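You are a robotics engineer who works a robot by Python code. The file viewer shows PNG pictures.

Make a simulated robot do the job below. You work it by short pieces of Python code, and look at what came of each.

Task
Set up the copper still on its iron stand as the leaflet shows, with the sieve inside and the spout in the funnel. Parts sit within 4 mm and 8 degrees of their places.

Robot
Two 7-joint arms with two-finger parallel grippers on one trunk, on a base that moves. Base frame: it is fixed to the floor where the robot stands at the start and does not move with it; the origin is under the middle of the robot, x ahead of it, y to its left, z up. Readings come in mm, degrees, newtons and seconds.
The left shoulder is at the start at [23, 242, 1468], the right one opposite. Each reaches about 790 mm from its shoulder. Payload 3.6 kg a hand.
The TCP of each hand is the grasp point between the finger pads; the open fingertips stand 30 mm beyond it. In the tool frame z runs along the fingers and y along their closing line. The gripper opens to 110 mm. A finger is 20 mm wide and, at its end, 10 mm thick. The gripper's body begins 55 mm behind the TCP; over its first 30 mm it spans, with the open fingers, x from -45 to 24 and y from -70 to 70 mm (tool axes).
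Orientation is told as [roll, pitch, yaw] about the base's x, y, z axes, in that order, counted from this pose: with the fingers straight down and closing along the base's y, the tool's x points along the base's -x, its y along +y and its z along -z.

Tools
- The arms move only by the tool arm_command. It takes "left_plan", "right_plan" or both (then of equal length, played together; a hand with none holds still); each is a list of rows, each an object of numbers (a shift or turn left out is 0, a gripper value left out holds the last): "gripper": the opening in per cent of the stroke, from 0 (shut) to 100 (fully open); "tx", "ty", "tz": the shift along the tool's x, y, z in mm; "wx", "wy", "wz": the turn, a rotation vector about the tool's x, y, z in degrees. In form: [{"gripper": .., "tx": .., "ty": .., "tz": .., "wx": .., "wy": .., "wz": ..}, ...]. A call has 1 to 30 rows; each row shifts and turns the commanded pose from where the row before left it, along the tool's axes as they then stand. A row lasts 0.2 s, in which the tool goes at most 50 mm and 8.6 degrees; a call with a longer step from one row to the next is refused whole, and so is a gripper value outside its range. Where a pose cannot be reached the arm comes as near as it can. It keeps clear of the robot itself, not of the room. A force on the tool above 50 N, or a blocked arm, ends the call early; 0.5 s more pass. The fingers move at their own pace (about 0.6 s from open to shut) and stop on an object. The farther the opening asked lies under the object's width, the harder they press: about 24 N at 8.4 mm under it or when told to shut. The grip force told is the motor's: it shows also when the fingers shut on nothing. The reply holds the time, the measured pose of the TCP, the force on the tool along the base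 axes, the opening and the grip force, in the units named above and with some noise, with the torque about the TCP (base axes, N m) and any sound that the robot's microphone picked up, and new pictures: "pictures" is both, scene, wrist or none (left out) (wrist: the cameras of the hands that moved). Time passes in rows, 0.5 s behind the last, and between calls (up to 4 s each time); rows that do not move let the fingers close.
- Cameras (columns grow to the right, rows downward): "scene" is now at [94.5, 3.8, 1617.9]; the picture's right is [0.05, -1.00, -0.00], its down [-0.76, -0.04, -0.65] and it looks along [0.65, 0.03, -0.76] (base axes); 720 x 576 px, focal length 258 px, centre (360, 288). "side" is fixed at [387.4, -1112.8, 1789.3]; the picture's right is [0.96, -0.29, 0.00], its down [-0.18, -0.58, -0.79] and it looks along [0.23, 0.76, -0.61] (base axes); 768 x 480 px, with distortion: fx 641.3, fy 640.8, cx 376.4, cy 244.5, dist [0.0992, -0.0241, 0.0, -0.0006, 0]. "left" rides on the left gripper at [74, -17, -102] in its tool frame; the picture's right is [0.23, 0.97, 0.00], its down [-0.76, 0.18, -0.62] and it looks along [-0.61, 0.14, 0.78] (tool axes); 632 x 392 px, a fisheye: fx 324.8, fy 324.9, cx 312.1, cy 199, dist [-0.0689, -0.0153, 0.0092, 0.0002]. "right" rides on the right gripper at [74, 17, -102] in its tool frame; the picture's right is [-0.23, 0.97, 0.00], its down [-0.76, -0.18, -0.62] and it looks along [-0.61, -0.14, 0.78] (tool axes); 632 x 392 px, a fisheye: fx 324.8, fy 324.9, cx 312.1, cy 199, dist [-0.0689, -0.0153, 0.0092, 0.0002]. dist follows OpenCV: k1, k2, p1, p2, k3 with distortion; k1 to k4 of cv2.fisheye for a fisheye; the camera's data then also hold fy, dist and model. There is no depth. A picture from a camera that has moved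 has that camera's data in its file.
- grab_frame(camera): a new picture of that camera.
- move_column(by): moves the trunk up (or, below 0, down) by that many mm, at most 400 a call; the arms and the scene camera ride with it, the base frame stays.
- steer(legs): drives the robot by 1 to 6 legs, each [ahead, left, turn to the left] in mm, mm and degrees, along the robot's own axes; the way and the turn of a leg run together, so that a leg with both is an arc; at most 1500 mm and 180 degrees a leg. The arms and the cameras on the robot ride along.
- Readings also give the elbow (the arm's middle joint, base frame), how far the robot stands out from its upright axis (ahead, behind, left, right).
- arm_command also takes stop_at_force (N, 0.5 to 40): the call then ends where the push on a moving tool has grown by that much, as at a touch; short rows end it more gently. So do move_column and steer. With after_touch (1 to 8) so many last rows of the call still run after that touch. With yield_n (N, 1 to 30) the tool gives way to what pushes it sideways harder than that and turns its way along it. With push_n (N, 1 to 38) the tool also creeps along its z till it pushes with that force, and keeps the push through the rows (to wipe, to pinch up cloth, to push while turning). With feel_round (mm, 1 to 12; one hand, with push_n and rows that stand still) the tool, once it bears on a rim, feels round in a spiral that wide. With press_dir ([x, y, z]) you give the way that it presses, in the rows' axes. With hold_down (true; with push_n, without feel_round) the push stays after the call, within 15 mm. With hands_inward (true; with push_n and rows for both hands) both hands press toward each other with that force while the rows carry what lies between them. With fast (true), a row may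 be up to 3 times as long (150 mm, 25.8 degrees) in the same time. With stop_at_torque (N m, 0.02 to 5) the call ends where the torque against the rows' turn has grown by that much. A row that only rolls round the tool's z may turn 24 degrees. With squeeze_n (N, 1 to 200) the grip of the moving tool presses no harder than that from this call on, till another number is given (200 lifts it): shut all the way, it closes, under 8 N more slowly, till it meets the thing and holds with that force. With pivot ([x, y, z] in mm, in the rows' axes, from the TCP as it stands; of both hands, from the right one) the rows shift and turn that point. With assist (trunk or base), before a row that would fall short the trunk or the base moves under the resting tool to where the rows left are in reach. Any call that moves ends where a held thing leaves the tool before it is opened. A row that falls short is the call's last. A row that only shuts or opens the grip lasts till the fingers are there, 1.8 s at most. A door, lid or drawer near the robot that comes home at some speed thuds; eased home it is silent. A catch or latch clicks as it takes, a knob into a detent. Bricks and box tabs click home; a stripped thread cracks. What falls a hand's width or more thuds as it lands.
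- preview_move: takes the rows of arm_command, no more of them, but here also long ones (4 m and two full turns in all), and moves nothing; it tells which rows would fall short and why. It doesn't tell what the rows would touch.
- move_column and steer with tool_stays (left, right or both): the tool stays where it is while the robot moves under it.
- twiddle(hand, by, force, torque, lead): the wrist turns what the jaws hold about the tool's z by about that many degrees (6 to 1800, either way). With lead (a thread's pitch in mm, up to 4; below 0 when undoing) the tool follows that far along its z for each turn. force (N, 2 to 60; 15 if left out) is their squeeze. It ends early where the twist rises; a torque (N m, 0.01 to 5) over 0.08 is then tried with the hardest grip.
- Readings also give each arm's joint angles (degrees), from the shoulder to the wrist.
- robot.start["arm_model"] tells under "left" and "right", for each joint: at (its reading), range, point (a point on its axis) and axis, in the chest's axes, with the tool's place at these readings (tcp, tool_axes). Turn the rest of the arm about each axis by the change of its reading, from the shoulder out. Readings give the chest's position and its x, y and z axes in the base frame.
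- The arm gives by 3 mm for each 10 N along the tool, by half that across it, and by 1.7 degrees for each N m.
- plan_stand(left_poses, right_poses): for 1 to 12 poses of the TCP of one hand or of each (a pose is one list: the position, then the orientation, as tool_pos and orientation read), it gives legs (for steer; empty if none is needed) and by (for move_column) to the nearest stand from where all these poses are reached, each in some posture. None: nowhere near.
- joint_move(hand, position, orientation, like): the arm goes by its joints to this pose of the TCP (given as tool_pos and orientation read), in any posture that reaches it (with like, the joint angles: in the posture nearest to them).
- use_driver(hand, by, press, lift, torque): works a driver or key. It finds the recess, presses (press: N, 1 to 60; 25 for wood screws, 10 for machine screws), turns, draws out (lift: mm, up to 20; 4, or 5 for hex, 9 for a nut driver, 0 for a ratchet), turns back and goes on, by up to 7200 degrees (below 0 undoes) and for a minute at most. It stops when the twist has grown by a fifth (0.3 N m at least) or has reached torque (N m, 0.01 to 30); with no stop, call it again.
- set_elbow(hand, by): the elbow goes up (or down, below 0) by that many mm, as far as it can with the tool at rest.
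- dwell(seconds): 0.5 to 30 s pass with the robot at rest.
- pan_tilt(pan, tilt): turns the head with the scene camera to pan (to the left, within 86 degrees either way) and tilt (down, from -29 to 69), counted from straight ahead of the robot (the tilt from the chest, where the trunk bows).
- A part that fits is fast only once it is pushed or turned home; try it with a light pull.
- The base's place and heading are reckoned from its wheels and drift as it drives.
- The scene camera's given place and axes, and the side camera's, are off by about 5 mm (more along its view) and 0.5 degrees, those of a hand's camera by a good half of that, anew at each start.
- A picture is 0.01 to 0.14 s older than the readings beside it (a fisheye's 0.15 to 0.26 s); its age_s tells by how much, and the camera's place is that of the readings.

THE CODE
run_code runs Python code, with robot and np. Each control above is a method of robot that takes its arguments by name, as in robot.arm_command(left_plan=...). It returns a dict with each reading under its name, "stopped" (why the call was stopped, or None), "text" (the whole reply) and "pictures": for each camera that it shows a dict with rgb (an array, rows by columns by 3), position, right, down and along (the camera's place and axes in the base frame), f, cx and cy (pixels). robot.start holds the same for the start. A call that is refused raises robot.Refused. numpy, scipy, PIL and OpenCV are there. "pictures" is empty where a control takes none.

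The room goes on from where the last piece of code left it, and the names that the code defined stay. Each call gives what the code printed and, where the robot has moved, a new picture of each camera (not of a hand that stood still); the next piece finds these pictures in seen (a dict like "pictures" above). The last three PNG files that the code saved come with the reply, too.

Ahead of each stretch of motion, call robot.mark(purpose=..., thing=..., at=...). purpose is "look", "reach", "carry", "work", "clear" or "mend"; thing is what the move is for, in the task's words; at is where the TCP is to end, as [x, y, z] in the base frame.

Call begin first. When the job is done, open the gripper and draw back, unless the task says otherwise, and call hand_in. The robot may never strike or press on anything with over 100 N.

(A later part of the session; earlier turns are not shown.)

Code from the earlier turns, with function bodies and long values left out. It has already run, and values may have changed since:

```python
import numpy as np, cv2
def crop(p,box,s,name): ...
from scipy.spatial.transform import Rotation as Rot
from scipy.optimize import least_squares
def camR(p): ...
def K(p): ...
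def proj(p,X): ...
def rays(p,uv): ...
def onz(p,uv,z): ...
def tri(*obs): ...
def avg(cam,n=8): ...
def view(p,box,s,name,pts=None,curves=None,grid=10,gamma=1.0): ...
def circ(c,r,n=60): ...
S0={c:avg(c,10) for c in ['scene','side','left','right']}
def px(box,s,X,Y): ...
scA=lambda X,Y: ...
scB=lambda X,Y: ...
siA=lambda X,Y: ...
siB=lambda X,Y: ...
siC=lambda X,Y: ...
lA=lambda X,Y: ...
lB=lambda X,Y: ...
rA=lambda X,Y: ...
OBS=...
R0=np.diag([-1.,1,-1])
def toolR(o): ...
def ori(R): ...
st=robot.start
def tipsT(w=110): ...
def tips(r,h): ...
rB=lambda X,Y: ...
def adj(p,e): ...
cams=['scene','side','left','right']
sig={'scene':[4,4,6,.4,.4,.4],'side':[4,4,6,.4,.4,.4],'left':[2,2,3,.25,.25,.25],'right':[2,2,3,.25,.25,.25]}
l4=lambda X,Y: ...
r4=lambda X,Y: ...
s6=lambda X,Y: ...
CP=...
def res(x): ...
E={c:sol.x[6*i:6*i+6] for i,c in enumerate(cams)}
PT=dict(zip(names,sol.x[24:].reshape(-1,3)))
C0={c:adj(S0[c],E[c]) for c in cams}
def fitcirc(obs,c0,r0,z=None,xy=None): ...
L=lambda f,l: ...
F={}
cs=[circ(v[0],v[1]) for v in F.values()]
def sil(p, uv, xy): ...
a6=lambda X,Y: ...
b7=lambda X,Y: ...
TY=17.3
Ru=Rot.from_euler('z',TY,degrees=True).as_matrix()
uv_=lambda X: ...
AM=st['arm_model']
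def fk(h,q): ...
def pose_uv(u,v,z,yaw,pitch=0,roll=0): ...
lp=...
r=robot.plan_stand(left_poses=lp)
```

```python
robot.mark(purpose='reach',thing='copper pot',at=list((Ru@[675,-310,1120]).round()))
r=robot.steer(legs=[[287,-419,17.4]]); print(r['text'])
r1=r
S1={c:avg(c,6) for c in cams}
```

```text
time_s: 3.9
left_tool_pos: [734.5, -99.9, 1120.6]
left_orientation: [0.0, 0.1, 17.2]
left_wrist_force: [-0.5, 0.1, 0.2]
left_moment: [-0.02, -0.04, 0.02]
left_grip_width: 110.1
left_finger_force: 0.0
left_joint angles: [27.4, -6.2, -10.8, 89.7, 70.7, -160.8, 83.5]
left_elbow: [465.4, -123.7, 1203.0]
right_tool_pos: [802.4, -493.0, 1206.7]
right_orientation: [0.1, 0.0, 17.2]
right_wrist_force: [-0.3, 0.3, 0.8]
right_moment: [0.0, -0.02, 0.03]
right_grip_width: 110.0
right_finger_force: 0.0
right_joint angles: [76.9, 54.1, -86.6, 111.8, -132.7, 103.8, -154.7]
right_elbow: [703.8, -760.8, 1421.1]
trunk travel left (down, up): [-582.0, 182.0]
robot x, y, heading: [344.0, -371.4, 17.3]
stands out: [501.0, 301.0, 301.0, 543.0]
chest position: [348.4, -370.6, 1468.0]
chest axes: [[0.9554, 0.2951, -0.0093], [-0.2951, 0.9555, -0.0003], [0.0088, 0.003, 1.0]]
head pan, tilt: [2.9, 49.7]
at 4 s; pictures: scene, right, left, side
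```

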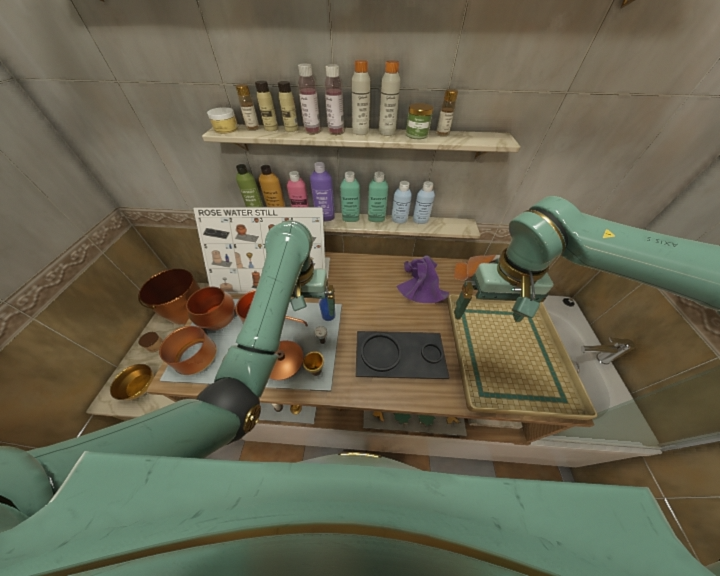

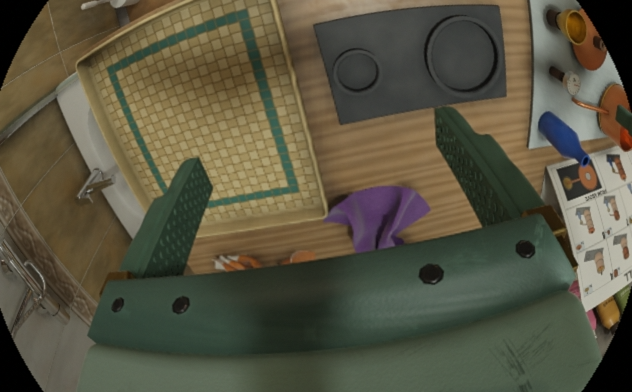

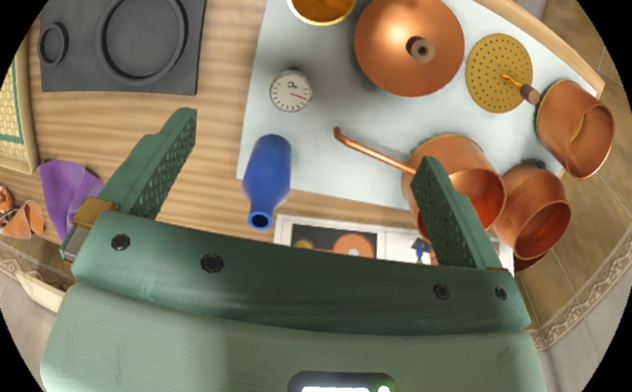

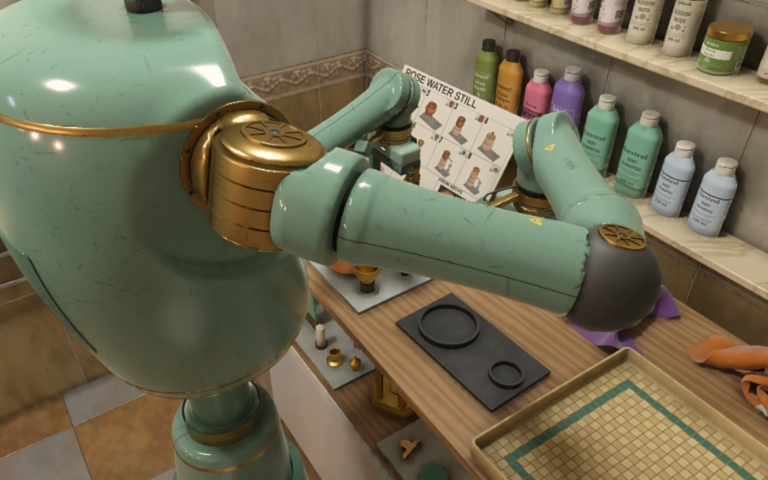

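```python
view(S1['left'],(225,0,475,240),5,'a.png',grid=20)
view(S1['left'],(400,20,632,270),5,'b.png',grid=20)
view(S1['left'],(20,0,230,110),6,'c.png',grid=20,gamma=0.8)
```

```text
at 4 s; pictures: a.png, b.png, c.png
```

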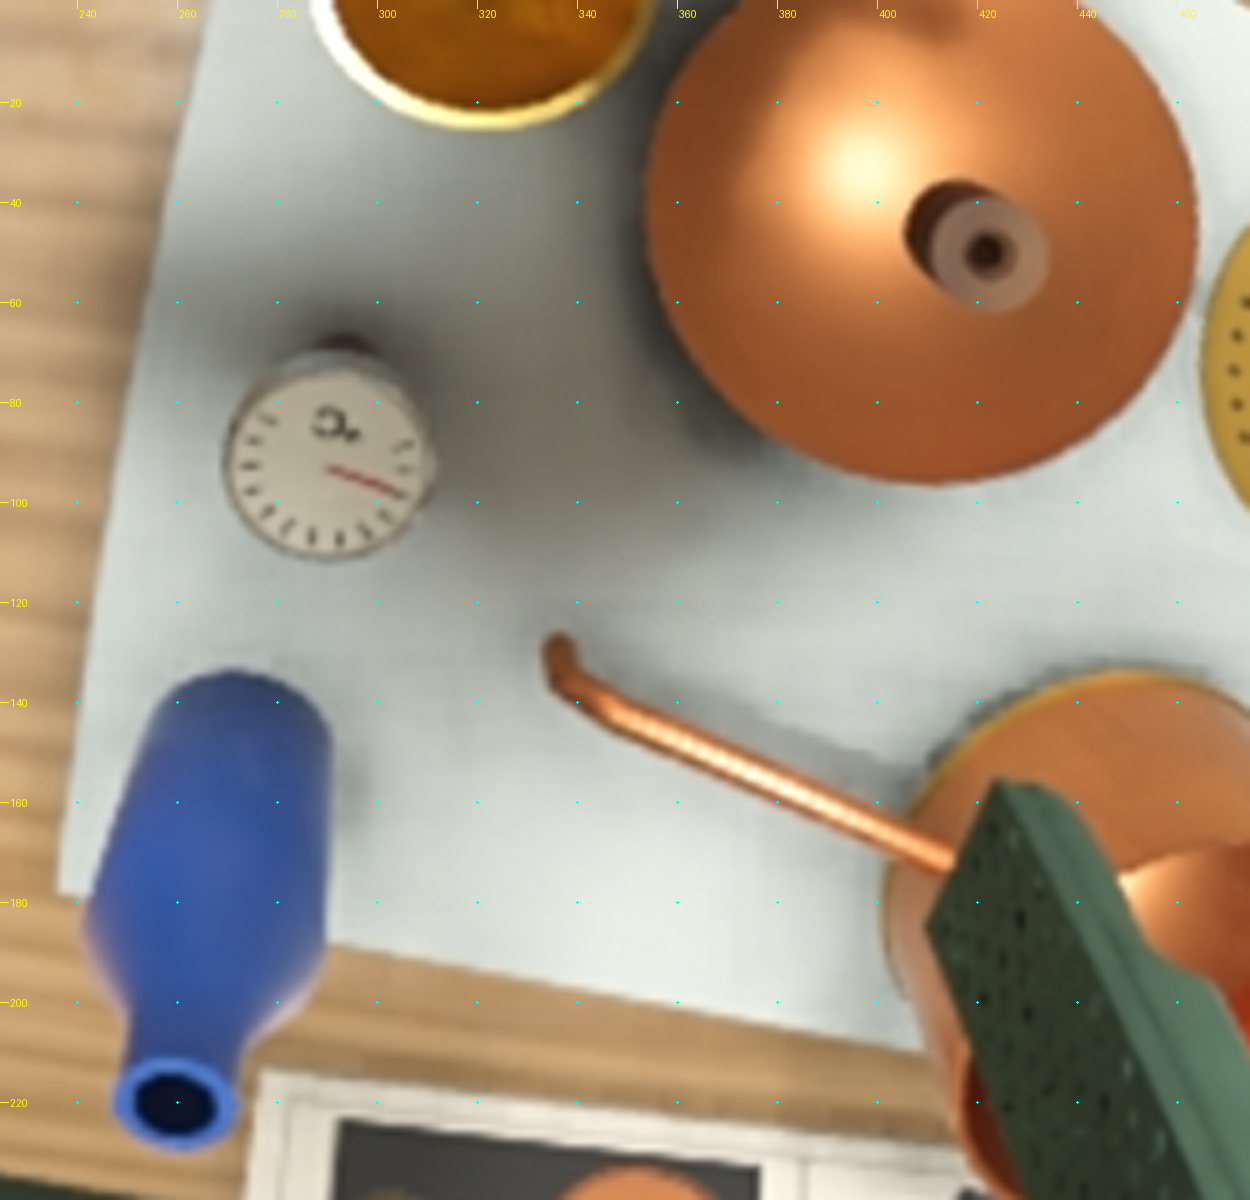

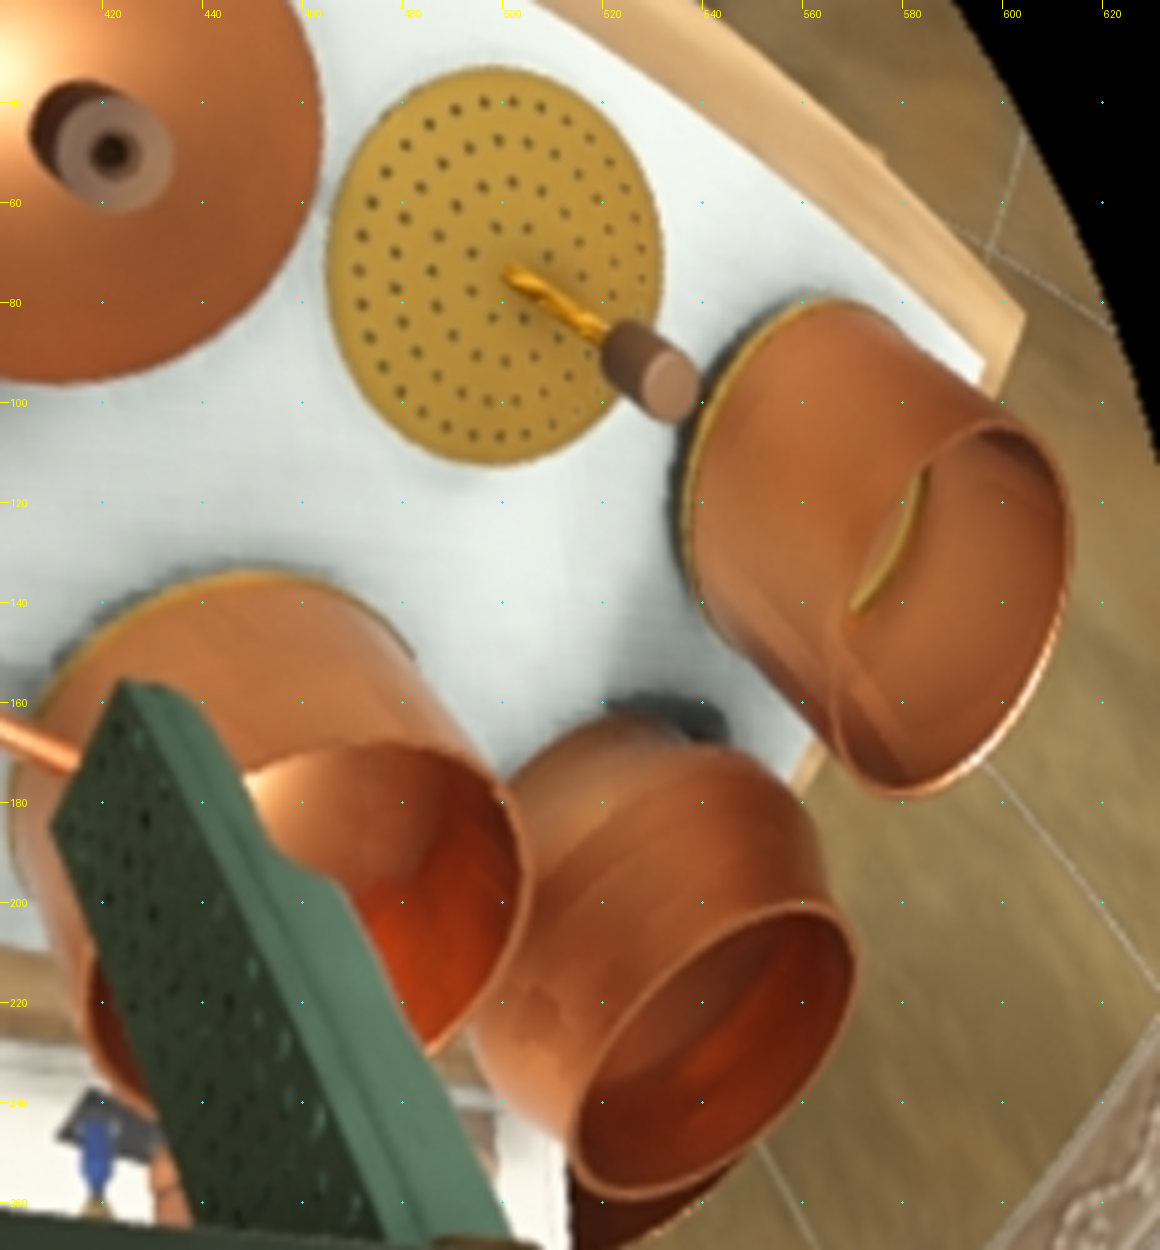

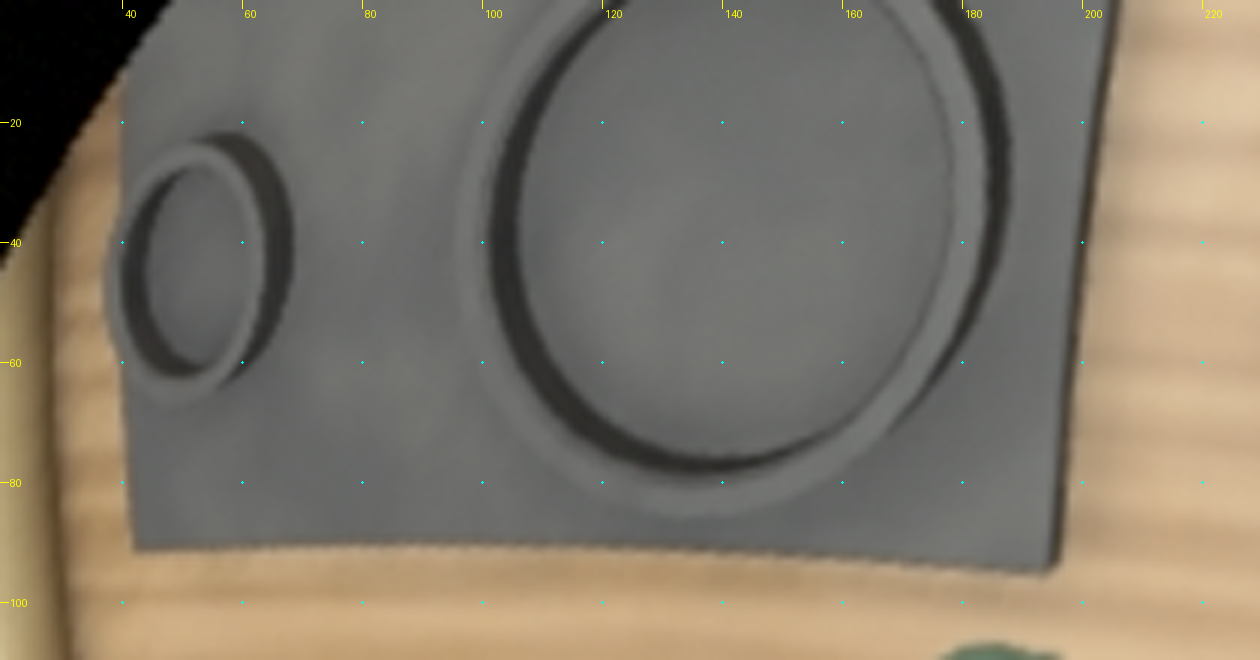

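```python
view(S1['right'],(300,0,632,180),4,'a.png',grid=20,gamma=0.7)
view(S1['scene'],(270,290,460,400),7,'b.png',grid=20,gamma=0.8)
view(S1['scene'],(150,275,270,395),9,'c.png',grid=20,gamma=0.8)
```

```text
at 4 s; pictures: a.png, b.png, c.png
```

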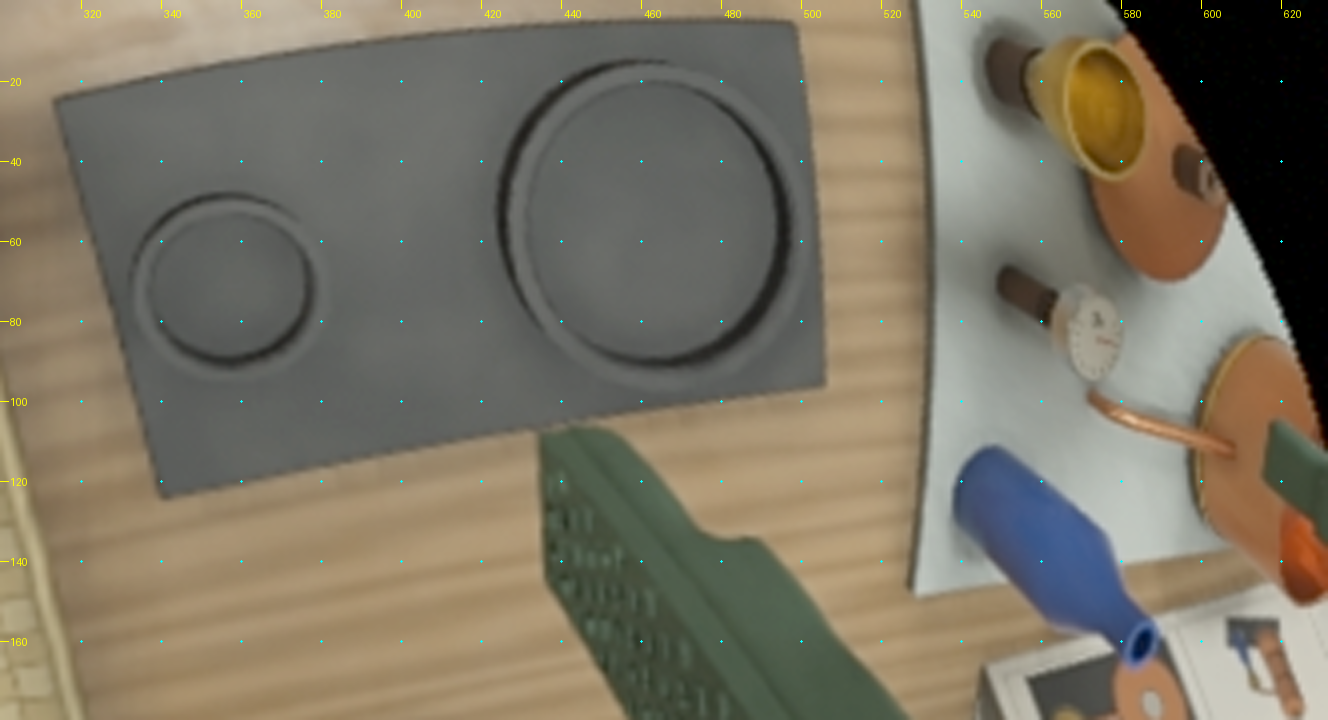

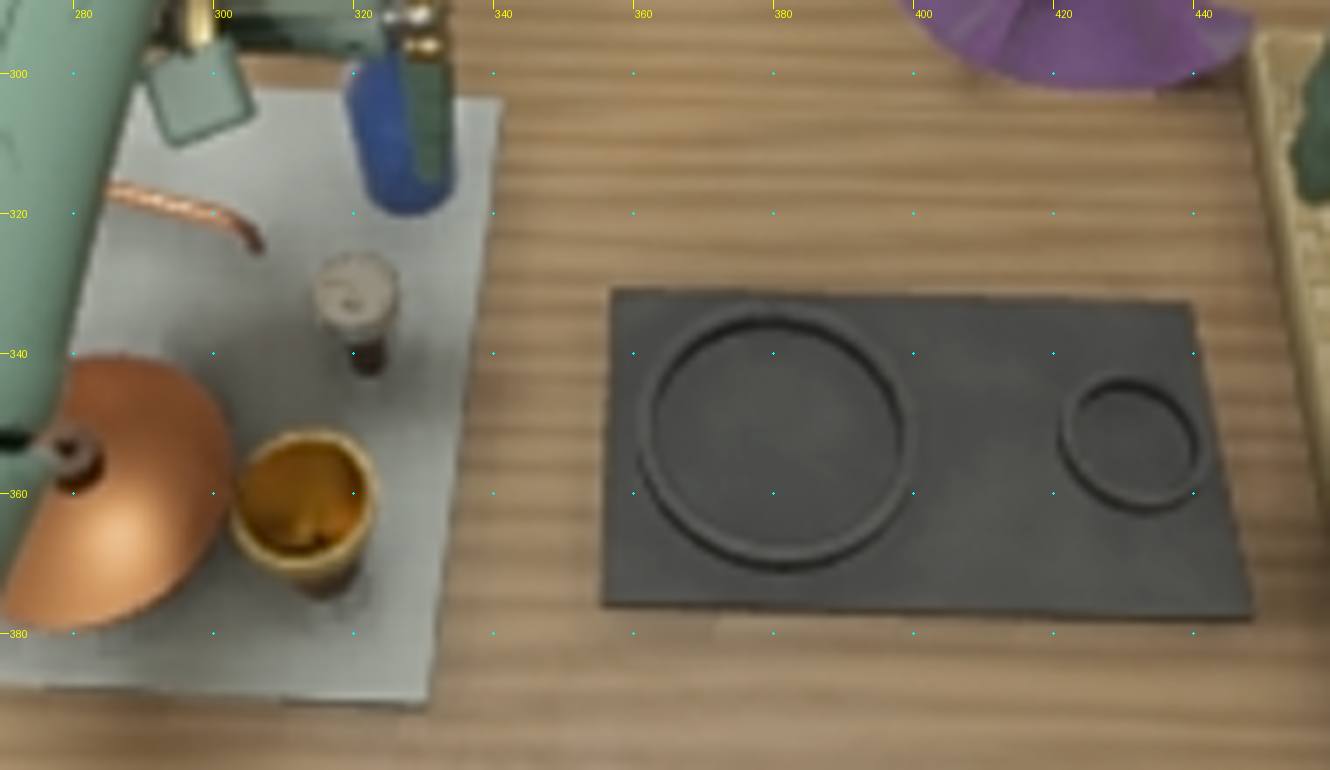

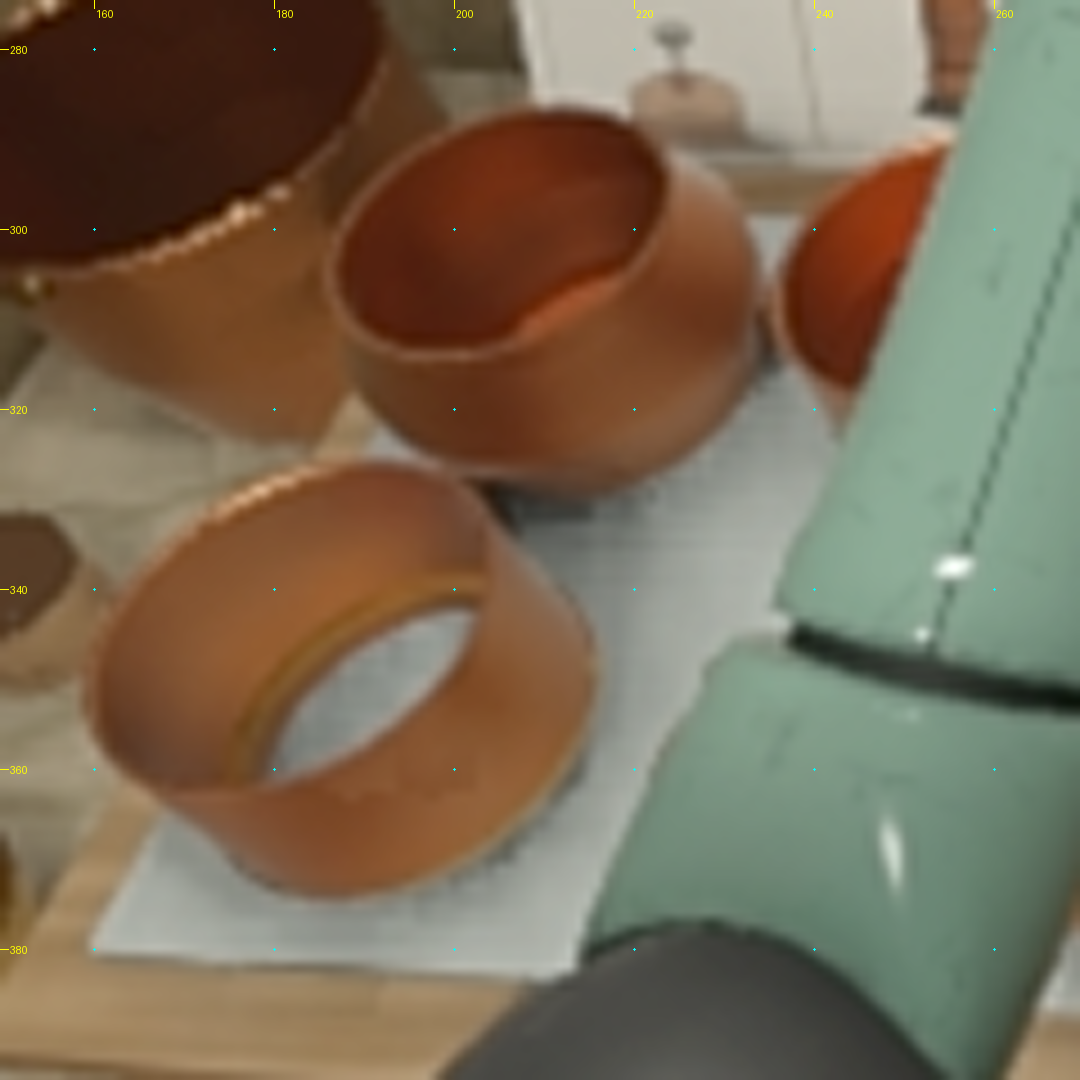

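```python
l1A=lambda X,Y:px((225,0),5,X,Y); l1B=lambda X,Y:px((400,20),5,X,Y); l1C=lambda X,Y:px((20,0),6,X,Y)
r1A=lambda X,Y:px((300,0),4,X,Y); s1A=lambda X,Y:px((270,290),7,X,Y); s1B=lambda X,Y:px((150,275),9,X,Y)
SS={0:S0,1:S1}
OB={k:{(0,c):uv for c,uv in o.items()} for k,o in OBS.items()}
def add(k,i,c,uv): OB.setdefault(k,{})[(i,c)]=uv
add('matFR',1,'scene',s1A(427,702)); add('matFL',1,'scene',s1B(86,953)); add('matFL',1,'left',l1B(986,361))
add('matBR',0,'side',siB(1081,483)); add('matBR',1,'scene',s1A(503,99)); add('matBR',1,'left',l1A(57,891)); add('matBR',1,'right',r1A(915,598))
add('sieveknob',1,'left',l1B(670,386)); add('sievebase',1,'left',l1B(509,273))
add('lidknob',1,'left',l1A(991,254)); add('lidknob',1,'scene',s1A(70,452))
add('bottletop',1,'left',l1A(175,1105)); add('bottletop',1,'right',r1A(1141,642))
add('thermo',1,'left',l1A(328,467)); add('thermo',1,'right',r1A(1095,338)); add('thermo',1,'scene',s1A(356,291))
add('funnel',1,'scene',s1A(303,498)); add('funnel',1,'right',r1A(1105,110))
add('stFL',1,'scene',s1A(601,601)); add('stFL',1,'right',r1A(796,23))
add('stBL',1,'scene',s1A(612,288)); add('stBL',1,'right',r1A(826,386)); add('stBL',1,'left',l1C(1048,574))
add('stBR',1,'scene',s1A(1192,303)); add('stBR',1,'right',r1A(162,499)); add('stBR',1,'left',l1C(134,551))
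add('stFR',1,'scene',s1A(1254,616)); add('stFR',1,'right',r1A(54,101))
add('spout',0,'scene',scA(832,366)); add('spout',1,'scene',s1A(257,247)); add('spout',1,'left',l1A(558,647)); add('spout',1,'right',r1A(1093,397))
def planar(p,g):
    q=dict(p); Q=Rot.from_euler('z',g[2],degrees=True).as_matrix(); o=np.array([344,-371,0.])
    q['position']=Q@(p['position']-o)+o+[g[0],g[1],0]
    for k in('right','down','along'): q[k]=Q@p[k]
    return q
def planarX(X,g):
    Q=Rot.from_euler('z',g[2],degrees=True).as_matrix(); o=np.array([344,-371,0.]); return Q@(X-o)+o+[g[0],g[1],0]
CPS=[(0,c,X,uv,s*1.5) for c,X,uv,s in CP]
G=np.zeros(3)
def bundle():
    global E,G,PT,CC
    names=list(OB); keys=sorted({k for o in OB.values() for k in o}|{(i,c) for i,c,*_ in CPS})
    X0=np.array([PT[k] if k in PT else tri(*[(SS[i][c],np.array(uv)) for (i,c),uv in OB[k].items()])[0] for k in names])
    def camsof(x):
        Ee=dict(zip(cams,x[:24].reshape(4,6))); g=x[24:27]; N=x[27:27+6*len(keys)].reshape(-1,6); C={}
        for j,(i,c) in enumerate(keys):
            p=adj(SS[i][c],Ee[c]+(N[j] if c!='side' else 0)); C[i,c]=planar(p,g) if (i==0 or c=='side') else p
        return Ee,g,N,C
    def res(x,show=False):
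        Ee,g,N,C=camsof(x); X=x[27+6*len(keys):].reshape(-1,3); r=[]
        for key in keys:
            idx=[i for i,k in enumerate(names) if key in OB[k]]
            if not idx: continue
            e=proj(C[key],X[idx])-np.array([OB[names[i]][key] for i in idx]); r+=list(e.ravel()/0.35)
            if show: print(key,'rms',np.sqrt((e**2).mean()).round(2),'max',names[idx[np.abs(e).max(1).argmax()]],np.abs(e).max().round(2))
        for i,c,Xw,uv,s in CPS:
            e=proj(C[i,c],planarX(Xw,g) if i==0 else Xw)[0]-uv; r+=list(e/s)
            if show: print('cp',i,c,e.round(1))
        for c in cams: r+=list(Ee[c]/sig[c])
        r+=list(g/[15,15,1.5]); r+=list((N/[.4,.4,.4,.05,.05,.05]).ravel())
        z=lambda k:X[names.index(k),2]
        r+=[(z('matFR')-z(k))/.2 for k in('matFL','matBR')]+[(z('stFL')-z(k))/.2 for k in('stBL','stBR','stFR')]
        return np.array(r)
    x0=np.r_[np.concatenate([E[c] for c in cams]),G,np.zeros(6*len(keys)),X0.ravel()]
    s=least_squares(res,x0,loss='soft_l1',max_nfev=25); res(s.x,True)
    E,G,N,CC=camsof(s.x); PT=dict(zip(names,s.x[27+6*len(keys):].reshape(-1,3)))
    print(E,G); print({k:v.round(1) for k,v in PT.items()})
bundle()
def cal(p,c):
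    q=adj(p,E[c]); return planar(q,G) if c=='side' else q
```

```text
(0, 'left') rms 0.21 max stFL 0.43
(0, 'right') rms 0.29 max sievebase 0.65
(0, 'scene') rms 0.22 max sieveknob 0.46
(0, 'side') rms 0.26 max sievebase 0.78
(1, 'left') rms 0.17 max sievebase 0.55
(1, 'right') rms 0.27 max matBR 0.65
(1, 'scene') rms 0.21 max lidknob 0.42
cp 0 left [0.7 0.6]
cp 0 left [0.4 3. ]
cp 0 left [-0.5 -0. ]
cp 0 right [-0.3 -0.6]
cp 0 right [0.7 0.5]
cp 0 right [-0.8 -2. ]
cp 0 right [-1.2  1.5]
cp 0 side [-0.3  0.1]
cp 0 side [ 0.2 -0.2]
{'scene': array([ 2.3 ,  2.86, -5.41, -0.24,  0.47, -0.22]), 'side': array([-0.06,  0.15, -1.3 ,  0.07, -0.01,  0.36]), 'left': array([ 0.59,  0.58, -0.02, -0.08,  0.13,  0.22]), 'right': array([-0.5 , -0.78,  6.89,  0.04, -0.2 ,  0.02])} [ 0.14 -2.61 -0.27]
{'matFR': array([ 633.7, -190.5,  886.1]), 'matFL': array([491.4, 277.7, 886.1]), 'sieveknob': array([618.7,  97.7, 961.8]), 'sievebase': array([618.4,  98.1, 889.9]), 'lidknob': array([664.6, -18.9, 929.6]), 'bottletop': array([ 861. ,  -79.5, 1008.9]), 'thermo': array([ 763.8, -103.9,  948.4]), 'funnel': array([ 671.5, -126.9,  950. ]), 'stFL': array([ 695.5, -241.5,  887.7]), 'stBL': array([ 836.1, -193.5,  887.7]), 'stBR': array([ 922.9, -447.9,  887.7]), 'stFR': array([ 782.6, -495.4,  887.7]), 'matBR': array([ 919.7, -103.3,  886.1]), 'spout': array([796.2, -30.6, 891.5])}
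at 4 s; pictures: none, as the robot has not moved
```

```python
pS=lambda X,Y:px((305,138),14,X,Y); pR=lambda X,Y:px((550,145),12,X,Y)
CO={}
CO['coltop']=[((0,'side'),L(siA,[(153,315),(310,216),(487,295),(320,392),(200,365),(440,355),(215,238),(420,235)])),
  ((0,'left'),L(lA,[(595,630),(880,391),(1145,590),(860,816),(690,468),(1070,440),(680,765),(1050,748)])),
  ((0,'right'),L(rA,[(1207,274),(1135,557),(1258,370),(1088,470)])),
  ((1,'left'),L(l1B,[(995,419),(1075,540),(905,799),(831,690),(1020,715),(1050,455),(880,525)])),
  ((1,'scene'),L(s1B,[(83,700),(365,458),(497,535),(210,797),(200,520),(400,725)]))]
CO['pottop']=[((0,'side'),L(pS,[(203,295),(520,134),(829,280),(510,447),(300,405),(730,398),(300,178),(740,172)])),
  ((0,'right'),L(pR,[(720,435),(790,530),(480,944),(414,850),(530,575),(700,775)])),
  ((1,'left'),L(l1B,[(800,901),(859,970),(635,1201),(568,1140),(650,980),(790,1115)])),
  ((1,'scene'),L(s1B,[(326,275),(560,102),(674,185),(440,362),(410,150),(600,305)]))]
CO['headtop']=[((0,'side'),L(siA,[(750,385),(925,288),(1104,380),(925,477),(800,449),(1050,449),(800,317),(1050,315)])),
  ((0,'scene'),L(scA,[(377,290),(510,189),(634,270),(520,372),(600,338),(410,225),(600,213)])),
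  ((0,'right'),L(rA,[(960,741),(997,790)])),((1,'left'),L(l1B,[(380,735),(535,880),(480,1012),(80,1000),(125,1100)])),((1,'scene'),L(s1B,[(775,300),(860,178)]))]
CO['lid']=[((0,'side'),L(siA,[(547,855),(745,733),(933,850),(720,980),(600,938),(610,770),(880,772)])),
  ((0,'scene'),L(scA,[(671,575),(805,465),(946,575),(815,687),(715,655),(905,655),(710,497),(900,495)])),
  ((0,'left'),L(lB,[(1226,460),(1112,259),(1190,340),(1170,588),(1070,622)])),((1,'left'),L(l1A,[(645,210),(930,486),(1199,230),(730,402),(1120,412),(1110,10),(722,10)]))]
CO['sieve']=[((0,'side'),L(siA,[(358,695),(520,594),(675,685),(510,784)])),
  ((0,'left'),L(lA,[(84,395),(275,230),(499,420),(320,587),(440,540),(140,275),(430,288),(140,515)])),
  ((0,'right'),L(rA,[(845,282),(926,380),(790,543),(715,450)])),((1,'left'),L(l1B,[(325,270),(495,65),(664,265),(495,467)]))]
CO['funnel']=[((0,'side'),L(siB,[(152,525),(258,456),(364,522),(258,593)])),
  ((0,'scene'),L(scA,[(1000,488),(1062,441),(1124,492),(1064,542)])),
  ((0,'right'),L(rA,[(243,775),(410,745),(320,831),(335,694)])),((1,'left'),L(l1A,[(312,10),(485,131),(655,10),(380,98),(590,98)]))]
CO['bigin']=[((0,'side'),L(siC,[(220,255),(395,136),(606,285),(430,404),(280,165),(540,187),(290,365),(560,365)])),
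  ((0,'scene'),L(scB,[(410,310),(612,440),(540,348),(320,342),(298,390)])),
  ((1,'left'),L(l1C,[(489,240),(700,478),(955,180),(555,410),(545,65),(885,385),(920,50)])),
  ((1,'right'),L(r1A,[(790,230),(660,368),(526,220),(640,81),(755,325),(745,125)])),((1,'scene'),L(s1A,[(770,314),(652,420),(905,430),(685,348),(865,350)]))]
CO['smallin']=[((0,'side'),L(siC,[(710,590),(795,533),(920,630),(835,689),(745,660),(885,570)])),
  ((1,'left'),L(l1C,[(122,280),(185,378),(195,165),(145,200)])),((1,'right'),L(r1A,[(315,285),(230,368),(149,290),(292,340),(172,343)])),((1,'scene'),L(s1A,[(1125,379),(1199,445),(1175,398)]))]
for k,o in CO.items():
    F[k]=fitcirc([(CC[key],uv) for key,uv in o],F[k][0],F[k][1]); print(k,F[k],uv_(F[k][0]))
SILP=[((0,'side'),L(pS,[(203,350),(190,400),(172,450),(163,520),(170,580),(200,645),(240,700),(265,750),(290,805),(380,857),(520,884),(640,872),(830,345),(855,395),(880,450),(893,510)])),
 ((0,'right'),L(pR,[(330,185),(250,275),(195,390),(182,480),(205,550),(225,620),(230,720),(270,810),(340,875),(400,903),(690,280),(720,350),(738,410)])),
 ((1,'left'),L(l1B,[(520,772),(570,733),(630,714),(700,742),(760,762),(800,805),(822,860),(835,905),(475,1045),(510,1100),(550,1135)])),
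 ((1,'scene'),L(s1B,[(680,155),(720,185),(750,235),(760,290),(745,370),(690,440),(600,490),(540,494),(450,465),(390,432),(352,380),(338,335)]))]
pc=F['pottop'][0]
def prof(x): return np.array([886,x[0],x[1],x[2],x[3],pc[2]]),np.array([x[4],x[4],x[5],x[6],F['pottop'][1],F['pottop'][1]])
def rs(x):
    zz,rr=prof(x); zs=np.linspace(886,pc[2],400); out=[]
    for key,uv in SILP:
        p=CC[key]
        for d in rays(p,uv):
            X=p['position']+np.outer((zs-p['position'][2])/d[2],d)
            out.append((np.linalg.norm(X[:,:2]-x[7:9],axis=1)-np.interp(zs,zz,rr)).min())
    return np.r_[out,(x[7:9]-pc[:2])*1.0]
s=least_squares(rs,[900,925,945,972,50,66,66,pc[0],pc[1]],diff_step=1e-3,loss='soft_l1'); print(prof(s.x),s.x[7:],s.fun.round(1))
```

```text
coltop (array([584.8, 229.5, 971.7]), np.float64(58.1), 0.52) [626.59  45.21 971.7 ]
pottop (array([724.8, 266.9, 981.5]), np.float64(56.3), 0.36) [771.38  39.29 981.5 ]
headtop (array([772.5, 122.9, 967.7]), np.float64(59.5), 0.32) [ 774.1  -112.38  967.7 ]
lid (array([664. , -19.4, 895.9]), np.float64(62.6), 0.47) [ 628.19 -215.98  895.9 ]
sieve (array([618.5,  97.4, 889.5]), np.float64(53.8), 0.3) [619.48 -90.93 889.5 ]
funnel (array([ 671.7, -126.5,  951.1]), np.float64(28.0), 0.3) [ 603.69 -320.52  951.1 ]
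bigin (array([ 789.9, -287.3,  899.7]), np.float64(53.7), 0.35) [ 668.73 -509.2   899.7 ]
smallin (array([ 840.2, -434.4,  899. ]), np.float64(26.6), 0.31) [ 673.01 -664.6   899.  ]
(array([886.  , 894.71, 925.9 , 939.05, 968.94, 981.5 ]), array([49.44, 49.44, 65.78, 66.82, 56.3 , 56.3 ])) [724.49 266.85] [ 0.5 -0.2  0.  -0.6 -0.   0.2  0.4  1.   0.7 -0.6  0.4  1.1 -1.2 -0.7 -0.4  0.8 -0.1  0.   0.1 -0.6 -1.8 -2.1  0.3  1.6  3.5  1.   0.9  1.2 -0.1
  0.4  0.7  1.3  0.5 -0.1 -0.9 -0.7 -0.9  0.2 -1.2 -0.6  2.   0.6  0.1  0.5 -1.9 -4.5 -1.   0.3 -1.8 -0.8 -0.1  1.5 -0.3 -0.1]
at 4 s; pictures: none, as the robot has not moved
```

```python
robot.mark(purpose='reach',thing='copper pot',at=[734,-100,1120])
r=robot.move_column(by=-180,tool_stays='left'); print(r['text'])
r2=r
S2={c:avg(c,6) for c in cams}; SS[2]=S2
```

```text
time_s: 4.7
left_tool_pos: [734.9, -100.5, 1122.1]
left_orientation: [0.0, 0.2, 17.1]
left_wrist_force: [-0.1, -0.3, -1.4]
left_moment: [0.01, 0.0, -0.02]
left_grip_width: 110.1
left_finger_force: 0.1
left_joint angles: [27.5, -7.3, -9.7, 90.2, 71.5, -163.4, 84.6]
left_elbow: [466.7, -128.3, 1201.2]
left hand out of reach, approached as far as the arm can: row 1
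right_tool_pos: [802.7, -493.0, 1201.7]
right_orientation: [0.1, 0.0, 17.2]
right_wrist_force: [0.3, -0.7, -0.4]
right_moment: [-0.01, -0.02, 0.05]
right_grip_width: 110.0
right_finger_force: 0.0
right_joint angles: [76.4, 54.1, -85.9, 112.0, -133.2, 104.3, -154.9]
right_elbow: [702.0, -762.3, 1415.6]
trunk travel left (down, up): [-578.0, 185.0]
robot x, y, heading: [343.8, -371.2, 17.3]
stands out: [501.0, 301.0, 301.0, 544.0]
chest position: [349.9, -371.9, 1465.5]
chest axes: [[0.9555, 0.2949, -0.0106], [-0.295, 0.9555, 0.0003], [0.0102, 0.0028, 0.9999]]
head pan, tilt: [2.9, 49.7]
at 5 s; pictures: scene, right, side
```

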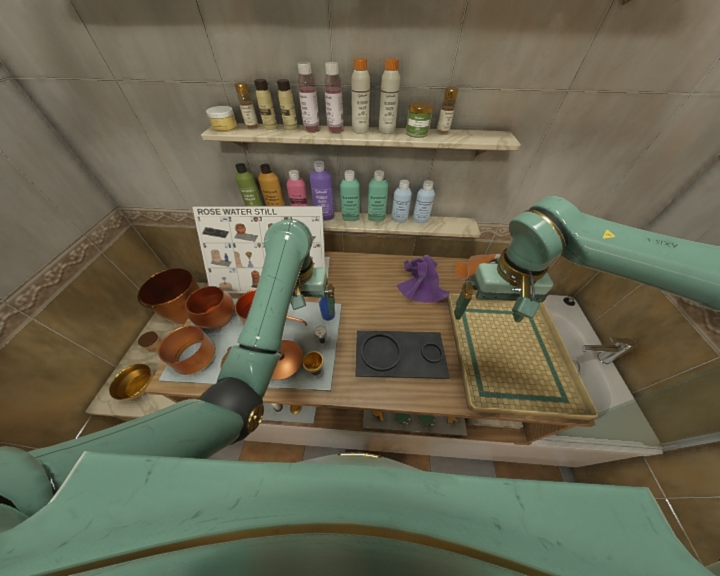

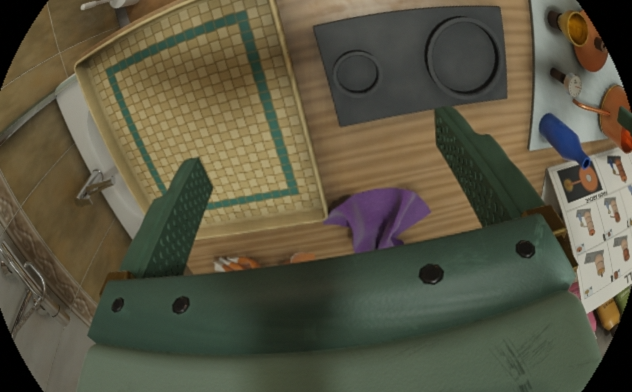

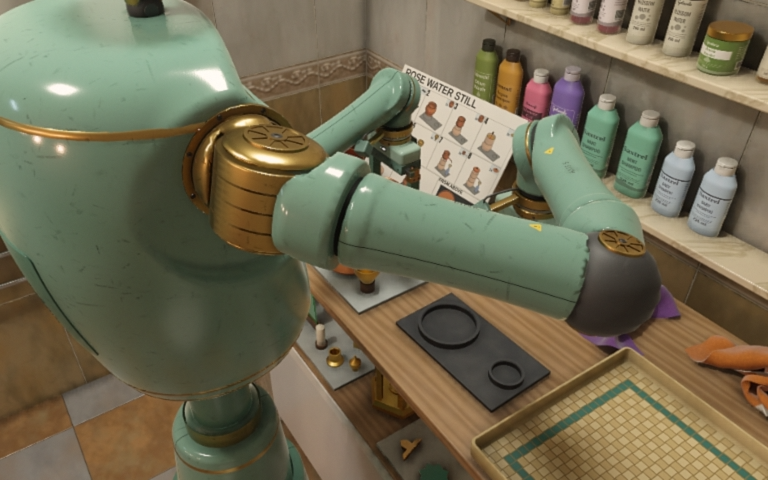

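```python
def TR(yaw,pitch=0,lean=0):
    # tool pointing down, turned by yaw (from the table's normal); lean about the forward axis; pitch about the closing line (fingers forward)
    return Rot.from_euler('z',yaw+TY,degrees=True).as_matrix()@Rot.from_euler('x',lean,degrees=True).as_matrix()@Rot.from_euler('y',-pitch,degrees=True).as_matrix()@R0
def swivel(p,h='left'):
    s,e,w=p[1],p[3],p[5]; n=(w-s)/np.linalg.norm(w-s); d=np.array([0,0,-1.]); d-=n*(d@n); d/=np.linalg.norm(d); o=np.cross(n,d)*(1 if h=='left' else -1)
    return np.degrees(np.arctan2((e-s)@o,(e-s)@d))
def ik(h,X,R,phi,q0,cp,cR):
    Xc=cR@(np.array(X)-cp); Rc=cR@R
    def f(q):
        t,Rr,p=fk(h,q); return np.r_[t-Xc,200*Rot.from_matrix(Rr@Rc.T).as_rotvec(),(swivel(p,h)-phi)]
    s=least_squares(f,q0); return s.x,np.abs(s.fun).max(),cp+fk(h,s.x)[2][3]@cR
cR=np.array(r2['chest axes']); cp=np.array(r2['chest position'])
q=np.array(r2['left_joint angles']); print(swivel(fk('left',q)[2]))
for phi in (20,40,60,80,90):
    q,e,el=ik('left',r2['left_tool_pos'],TR(0),phi,q,cp,cR); print(phi,q.round(),round(e,1),uv_(el).round())
cp2=cp-[0,0,176]
KP=[('now',(672,-314,1122),TR(0)),('pot',(795,-10,980),TR(25,18,-13)),('ringpot',(640,-555,985),TR(-30,18,-13)),('col',(650,-5,975),TR(25,10)),('colplace',(640,-555,1100),TR(-30,10)),
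('sieve',(619,-91,970),TR(10,0)),('sieveup',(669,-509,1180),TR(-30,0)),('sievein',(669,-509,1070),TR(-30,0)),('bottle',(798,-332,965),TR(-12,22)),('small',(673,-665,965),TR(-45,22)),
('funnel',(604,-320,960),TR(-15,20)),('funnelup',(673,-665,1110),TR(-45,20)),('thermo',(698,-326,960),TR(-15,10)),('thermoup',(669,-509,1270),TR(-33,10))]
for phi in (60,85):
    qq=q.copy()
    for n,X,R in KP:
        qq,e,el=ik('left',Ru@X,R,phi,qq,cp2,cR); print(phi,n,qq.round(),round(e,1),uv_(el).round())
```

```text
-2.016075005870019
20 [  32.    7.  -26.   90.   87. -155.   95.] 0.0 [ 428. -192. 1214.]
40 [  40.   18.  -42.   90.   92. -138.   95.] 0.0 [ 452. -139. 1245.]
60 [  51.   27.  -61.   90.   96. -120.   93.] 0.0 [ 478. -101. 1293.]
80 [  66.   31.  -83.   90.  101. -101.   91.] 0.0 [ 503.  -83. 1352.]
90 [ 74.  31. -95.  90. 103. -92.  89.] 0.0 [ 514.  -82. 1383.]
60 now [  69.   27.  -56.   97.  137. -154.  126.] 0.0 [ 518.  -97. 1198.]
60 pot [ 50.  46. -39.  62.  84. -84.  54.] 0.0 [ 435.   -7. 1158.]
60 ringpot [ 59.   5. -74.  87.  81. -93.  75.] 0.0 [ 514. -219. 1131.]
60 col [  22.   55.  -17.   96.   89. -114.   77.] 0.0 [ 338.   32. 1125.]
60 colplace [  71.   -5.  -68.   83.  106. -130.   95.] 0.0 [ 538. -273. 1199.]
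60 sieve [  26.   52.  -26.  104.  103. -127.   83.] 0.0 [ 355.   19. 1117.]
60 sieveup [  82.   -5.  -60.   71.  185. -206.  154.] 0.0 [ 551. -270. 1257.]
60 sievein [  71.   -2.  -67.   73.  194. -226.  169.] 0.0 [ 540. -258. 1196.]
60 bottle [  58.   20.  -62.   73.  198. -270.  187.] 0.0 [ 504. -134. 1137.]
60 small [  63.  -21.  -78.   50.  204. -279.  182.] 0.0 [ 495. -356. 1163.]
60 funnel [  39.   38.  -61.  121.  181. -250.  197.] 0.0 [ 417.  -45. 1093.]
60 funnelup [  76.  -22.  -68.   57.  201. -255.  174.] 0.0 [ 517. -358. 1230.]
60 thermo [  52.   27.  -61.   93.  194. -249.  183.] 0.0 [ 479.  -99. 1120.]
60 thermoup [  90.   -4.  -55.   75.  183. -203.  151.] 0.0 [ 553. -263. 1302.]
85 now [  89.   34.  -83.   97.  129. -118.  104.] 0.0 [ 520.  -69. 1283.]
85 pot [ 66.  53. -73.  62.  98. -69.  54.] 0.0 [ 440.   13. 1209.]
85 ringpot [ 75.   6. -95.  87.  88. -73.  77.] 0.0 [ 545. -212. 1205.]
85 col [ 44.  69. -54.  96.  94. -91.  76.] 0.0 [ 347.   66. 1205.]
85 colplace [  87.   -1.  -86.   83.  111. -106.   88.] 0.0 [ 554. -255. 1272.]
85 sieve [  52.   65.  -65.  104.  103. -100.   77.] 0.0 [ 372.   55. 1202.]
85 sieveup [  95.   -0.  -81.   71.  135. -125.   86.] 0.0 [ 554. -248. 1318.]
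85 sievein [  85.    1.  -87.   73.  120. -111.   78.] 0.0 [ 554. -243. 1260.]
85 bottle [ 72.  24. -88.  73.  81. -75.  64.] 0.0 [ 526. -118. 1198.]
85 small [ 73. -21. -97.  50.  86. -70.  51.] 0.0 [ 512. -355. 1203.]
85 funnel [ 66.  43. -93. 121.  72. -90.  96.] 0.0 [ 469.  -27. 1185.]
85 funnelup [ 88. -19. -86.  57. 101. -90.  58.] 0.0 [ 528. -347. 1278.]
85 thermo [ 71.  32. -89.  93.  92. -89.  75.] 0.0 [ 509.  -79. 1197.]
85 thermoup [ 103.    2.  -75.   75.  136. -125.   85.] 0.0 [ 547. -234. 1364.]
at 5 s; pictures: none, as the robot has not moved
```

```python
robot.mark(purpose='reach',thing='copper pot',at=[734,-100,1120])
r=robot.set_elbow(hand='left',by=168); print(r['stopped'],r['left_joint angles'],r['left_elbow'],r['left_tool_pos'])
if r['left_elbow'][2]>1340:
    r=robot.move_column(by=-170,tool_stays='left'); print(r['text'])
r2=r
S2={c:avg(c,6) for c in cams}; SS[2]=S2
```

```text
None [71.1, 31.0, -90.4, 90.1, 101.9, -95.6, 89.6] [512.9, 71.6, 1369.7] [734.6, -100.4, 1122.3]
time_s: 9.8
left_tool_pos: [735.1, -101.2, 1121.5]
left_orientation: [0.0, 0.1, 17.1]
left_wrist_force: [-0.9, 0.2, -0.3]
left_moment: [-0.03, 0.02, 0.01]
left_grip_width: 110.1
left_finger_force: 0.0
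left_joint angles: [95.8, 35.7, -89.3, 103.2, 128.2, -111.5, 103.8]
left_elbow: [529.8, 100.2, 1304.3]
right_tool_pos: [803.8, -493.2, 1032.8]
right_orientation: [0.1, 0.0, 17.2]
right_wrist_force: [0.1, -0.5, -0.5]
right_moment: [-0.03, -0.04, 0.01]
right_grip_width: 110.0
right_finger_force: 0.0
right_joint angles: [86.9, 56.4, -95.4, 117.0, -128.6, 98.3, -148.7]
right_elbow: [718.2, -768.5, 1269.2]
trunk travel left (down, up): [-408.0, 355.0]
robot x, y, heading: [343.8, -371.2, 17.3]
stands out: [507.0, 301.0, 461.0, 552.0]
chest position: [369.2, -365.2, 1295.1]
chest axes: [[0.9533, 0.2943, -0.068], [-0.295, 0.9555, 0.0001], [0.065, 0.02, 0.9977]]
head pan, tilt: [2.9, 49.7]
at 10 s; pictures: scene, right, side
```

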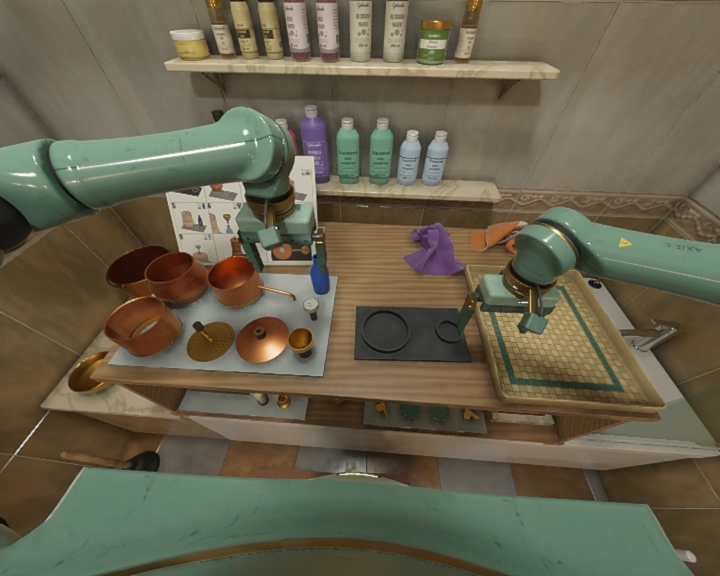

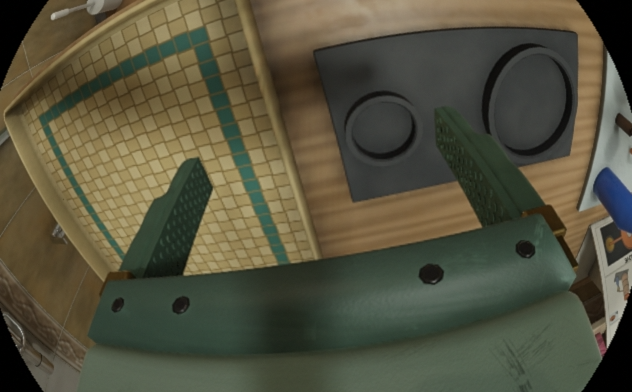

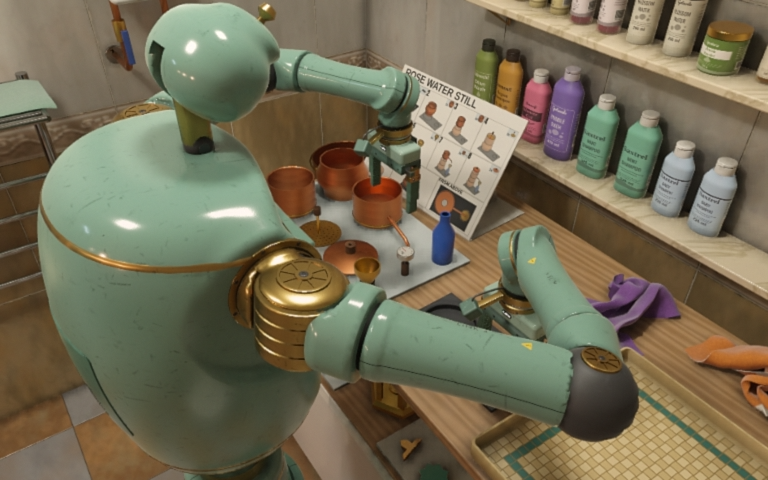

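```python
C2={c:cal(S2[c],c) for c in cams}
cs=[circ(v[0],v[1],40) for v in F.values()]
pts=np.r_[np.array(list(PT.values())),tips(r2,'left'),tips(r2,'right')]
view(C2['scene'],(95,235,345,385),6,'a.png',pts=pts,curves=cs,grid=0,gamma=0.8)
view(C2['side'],(340,150,470,290),8,'b.png',pts=pts,curves=cs,grid=0,gamma=0.8)
view(C2['right'],(305,15,595,215),5,'c.png',pts=pts,curves=cs,grid=0,gamma=0.7)
```

```text
at 10 s; pictures: a.png, b.png, c.png
```

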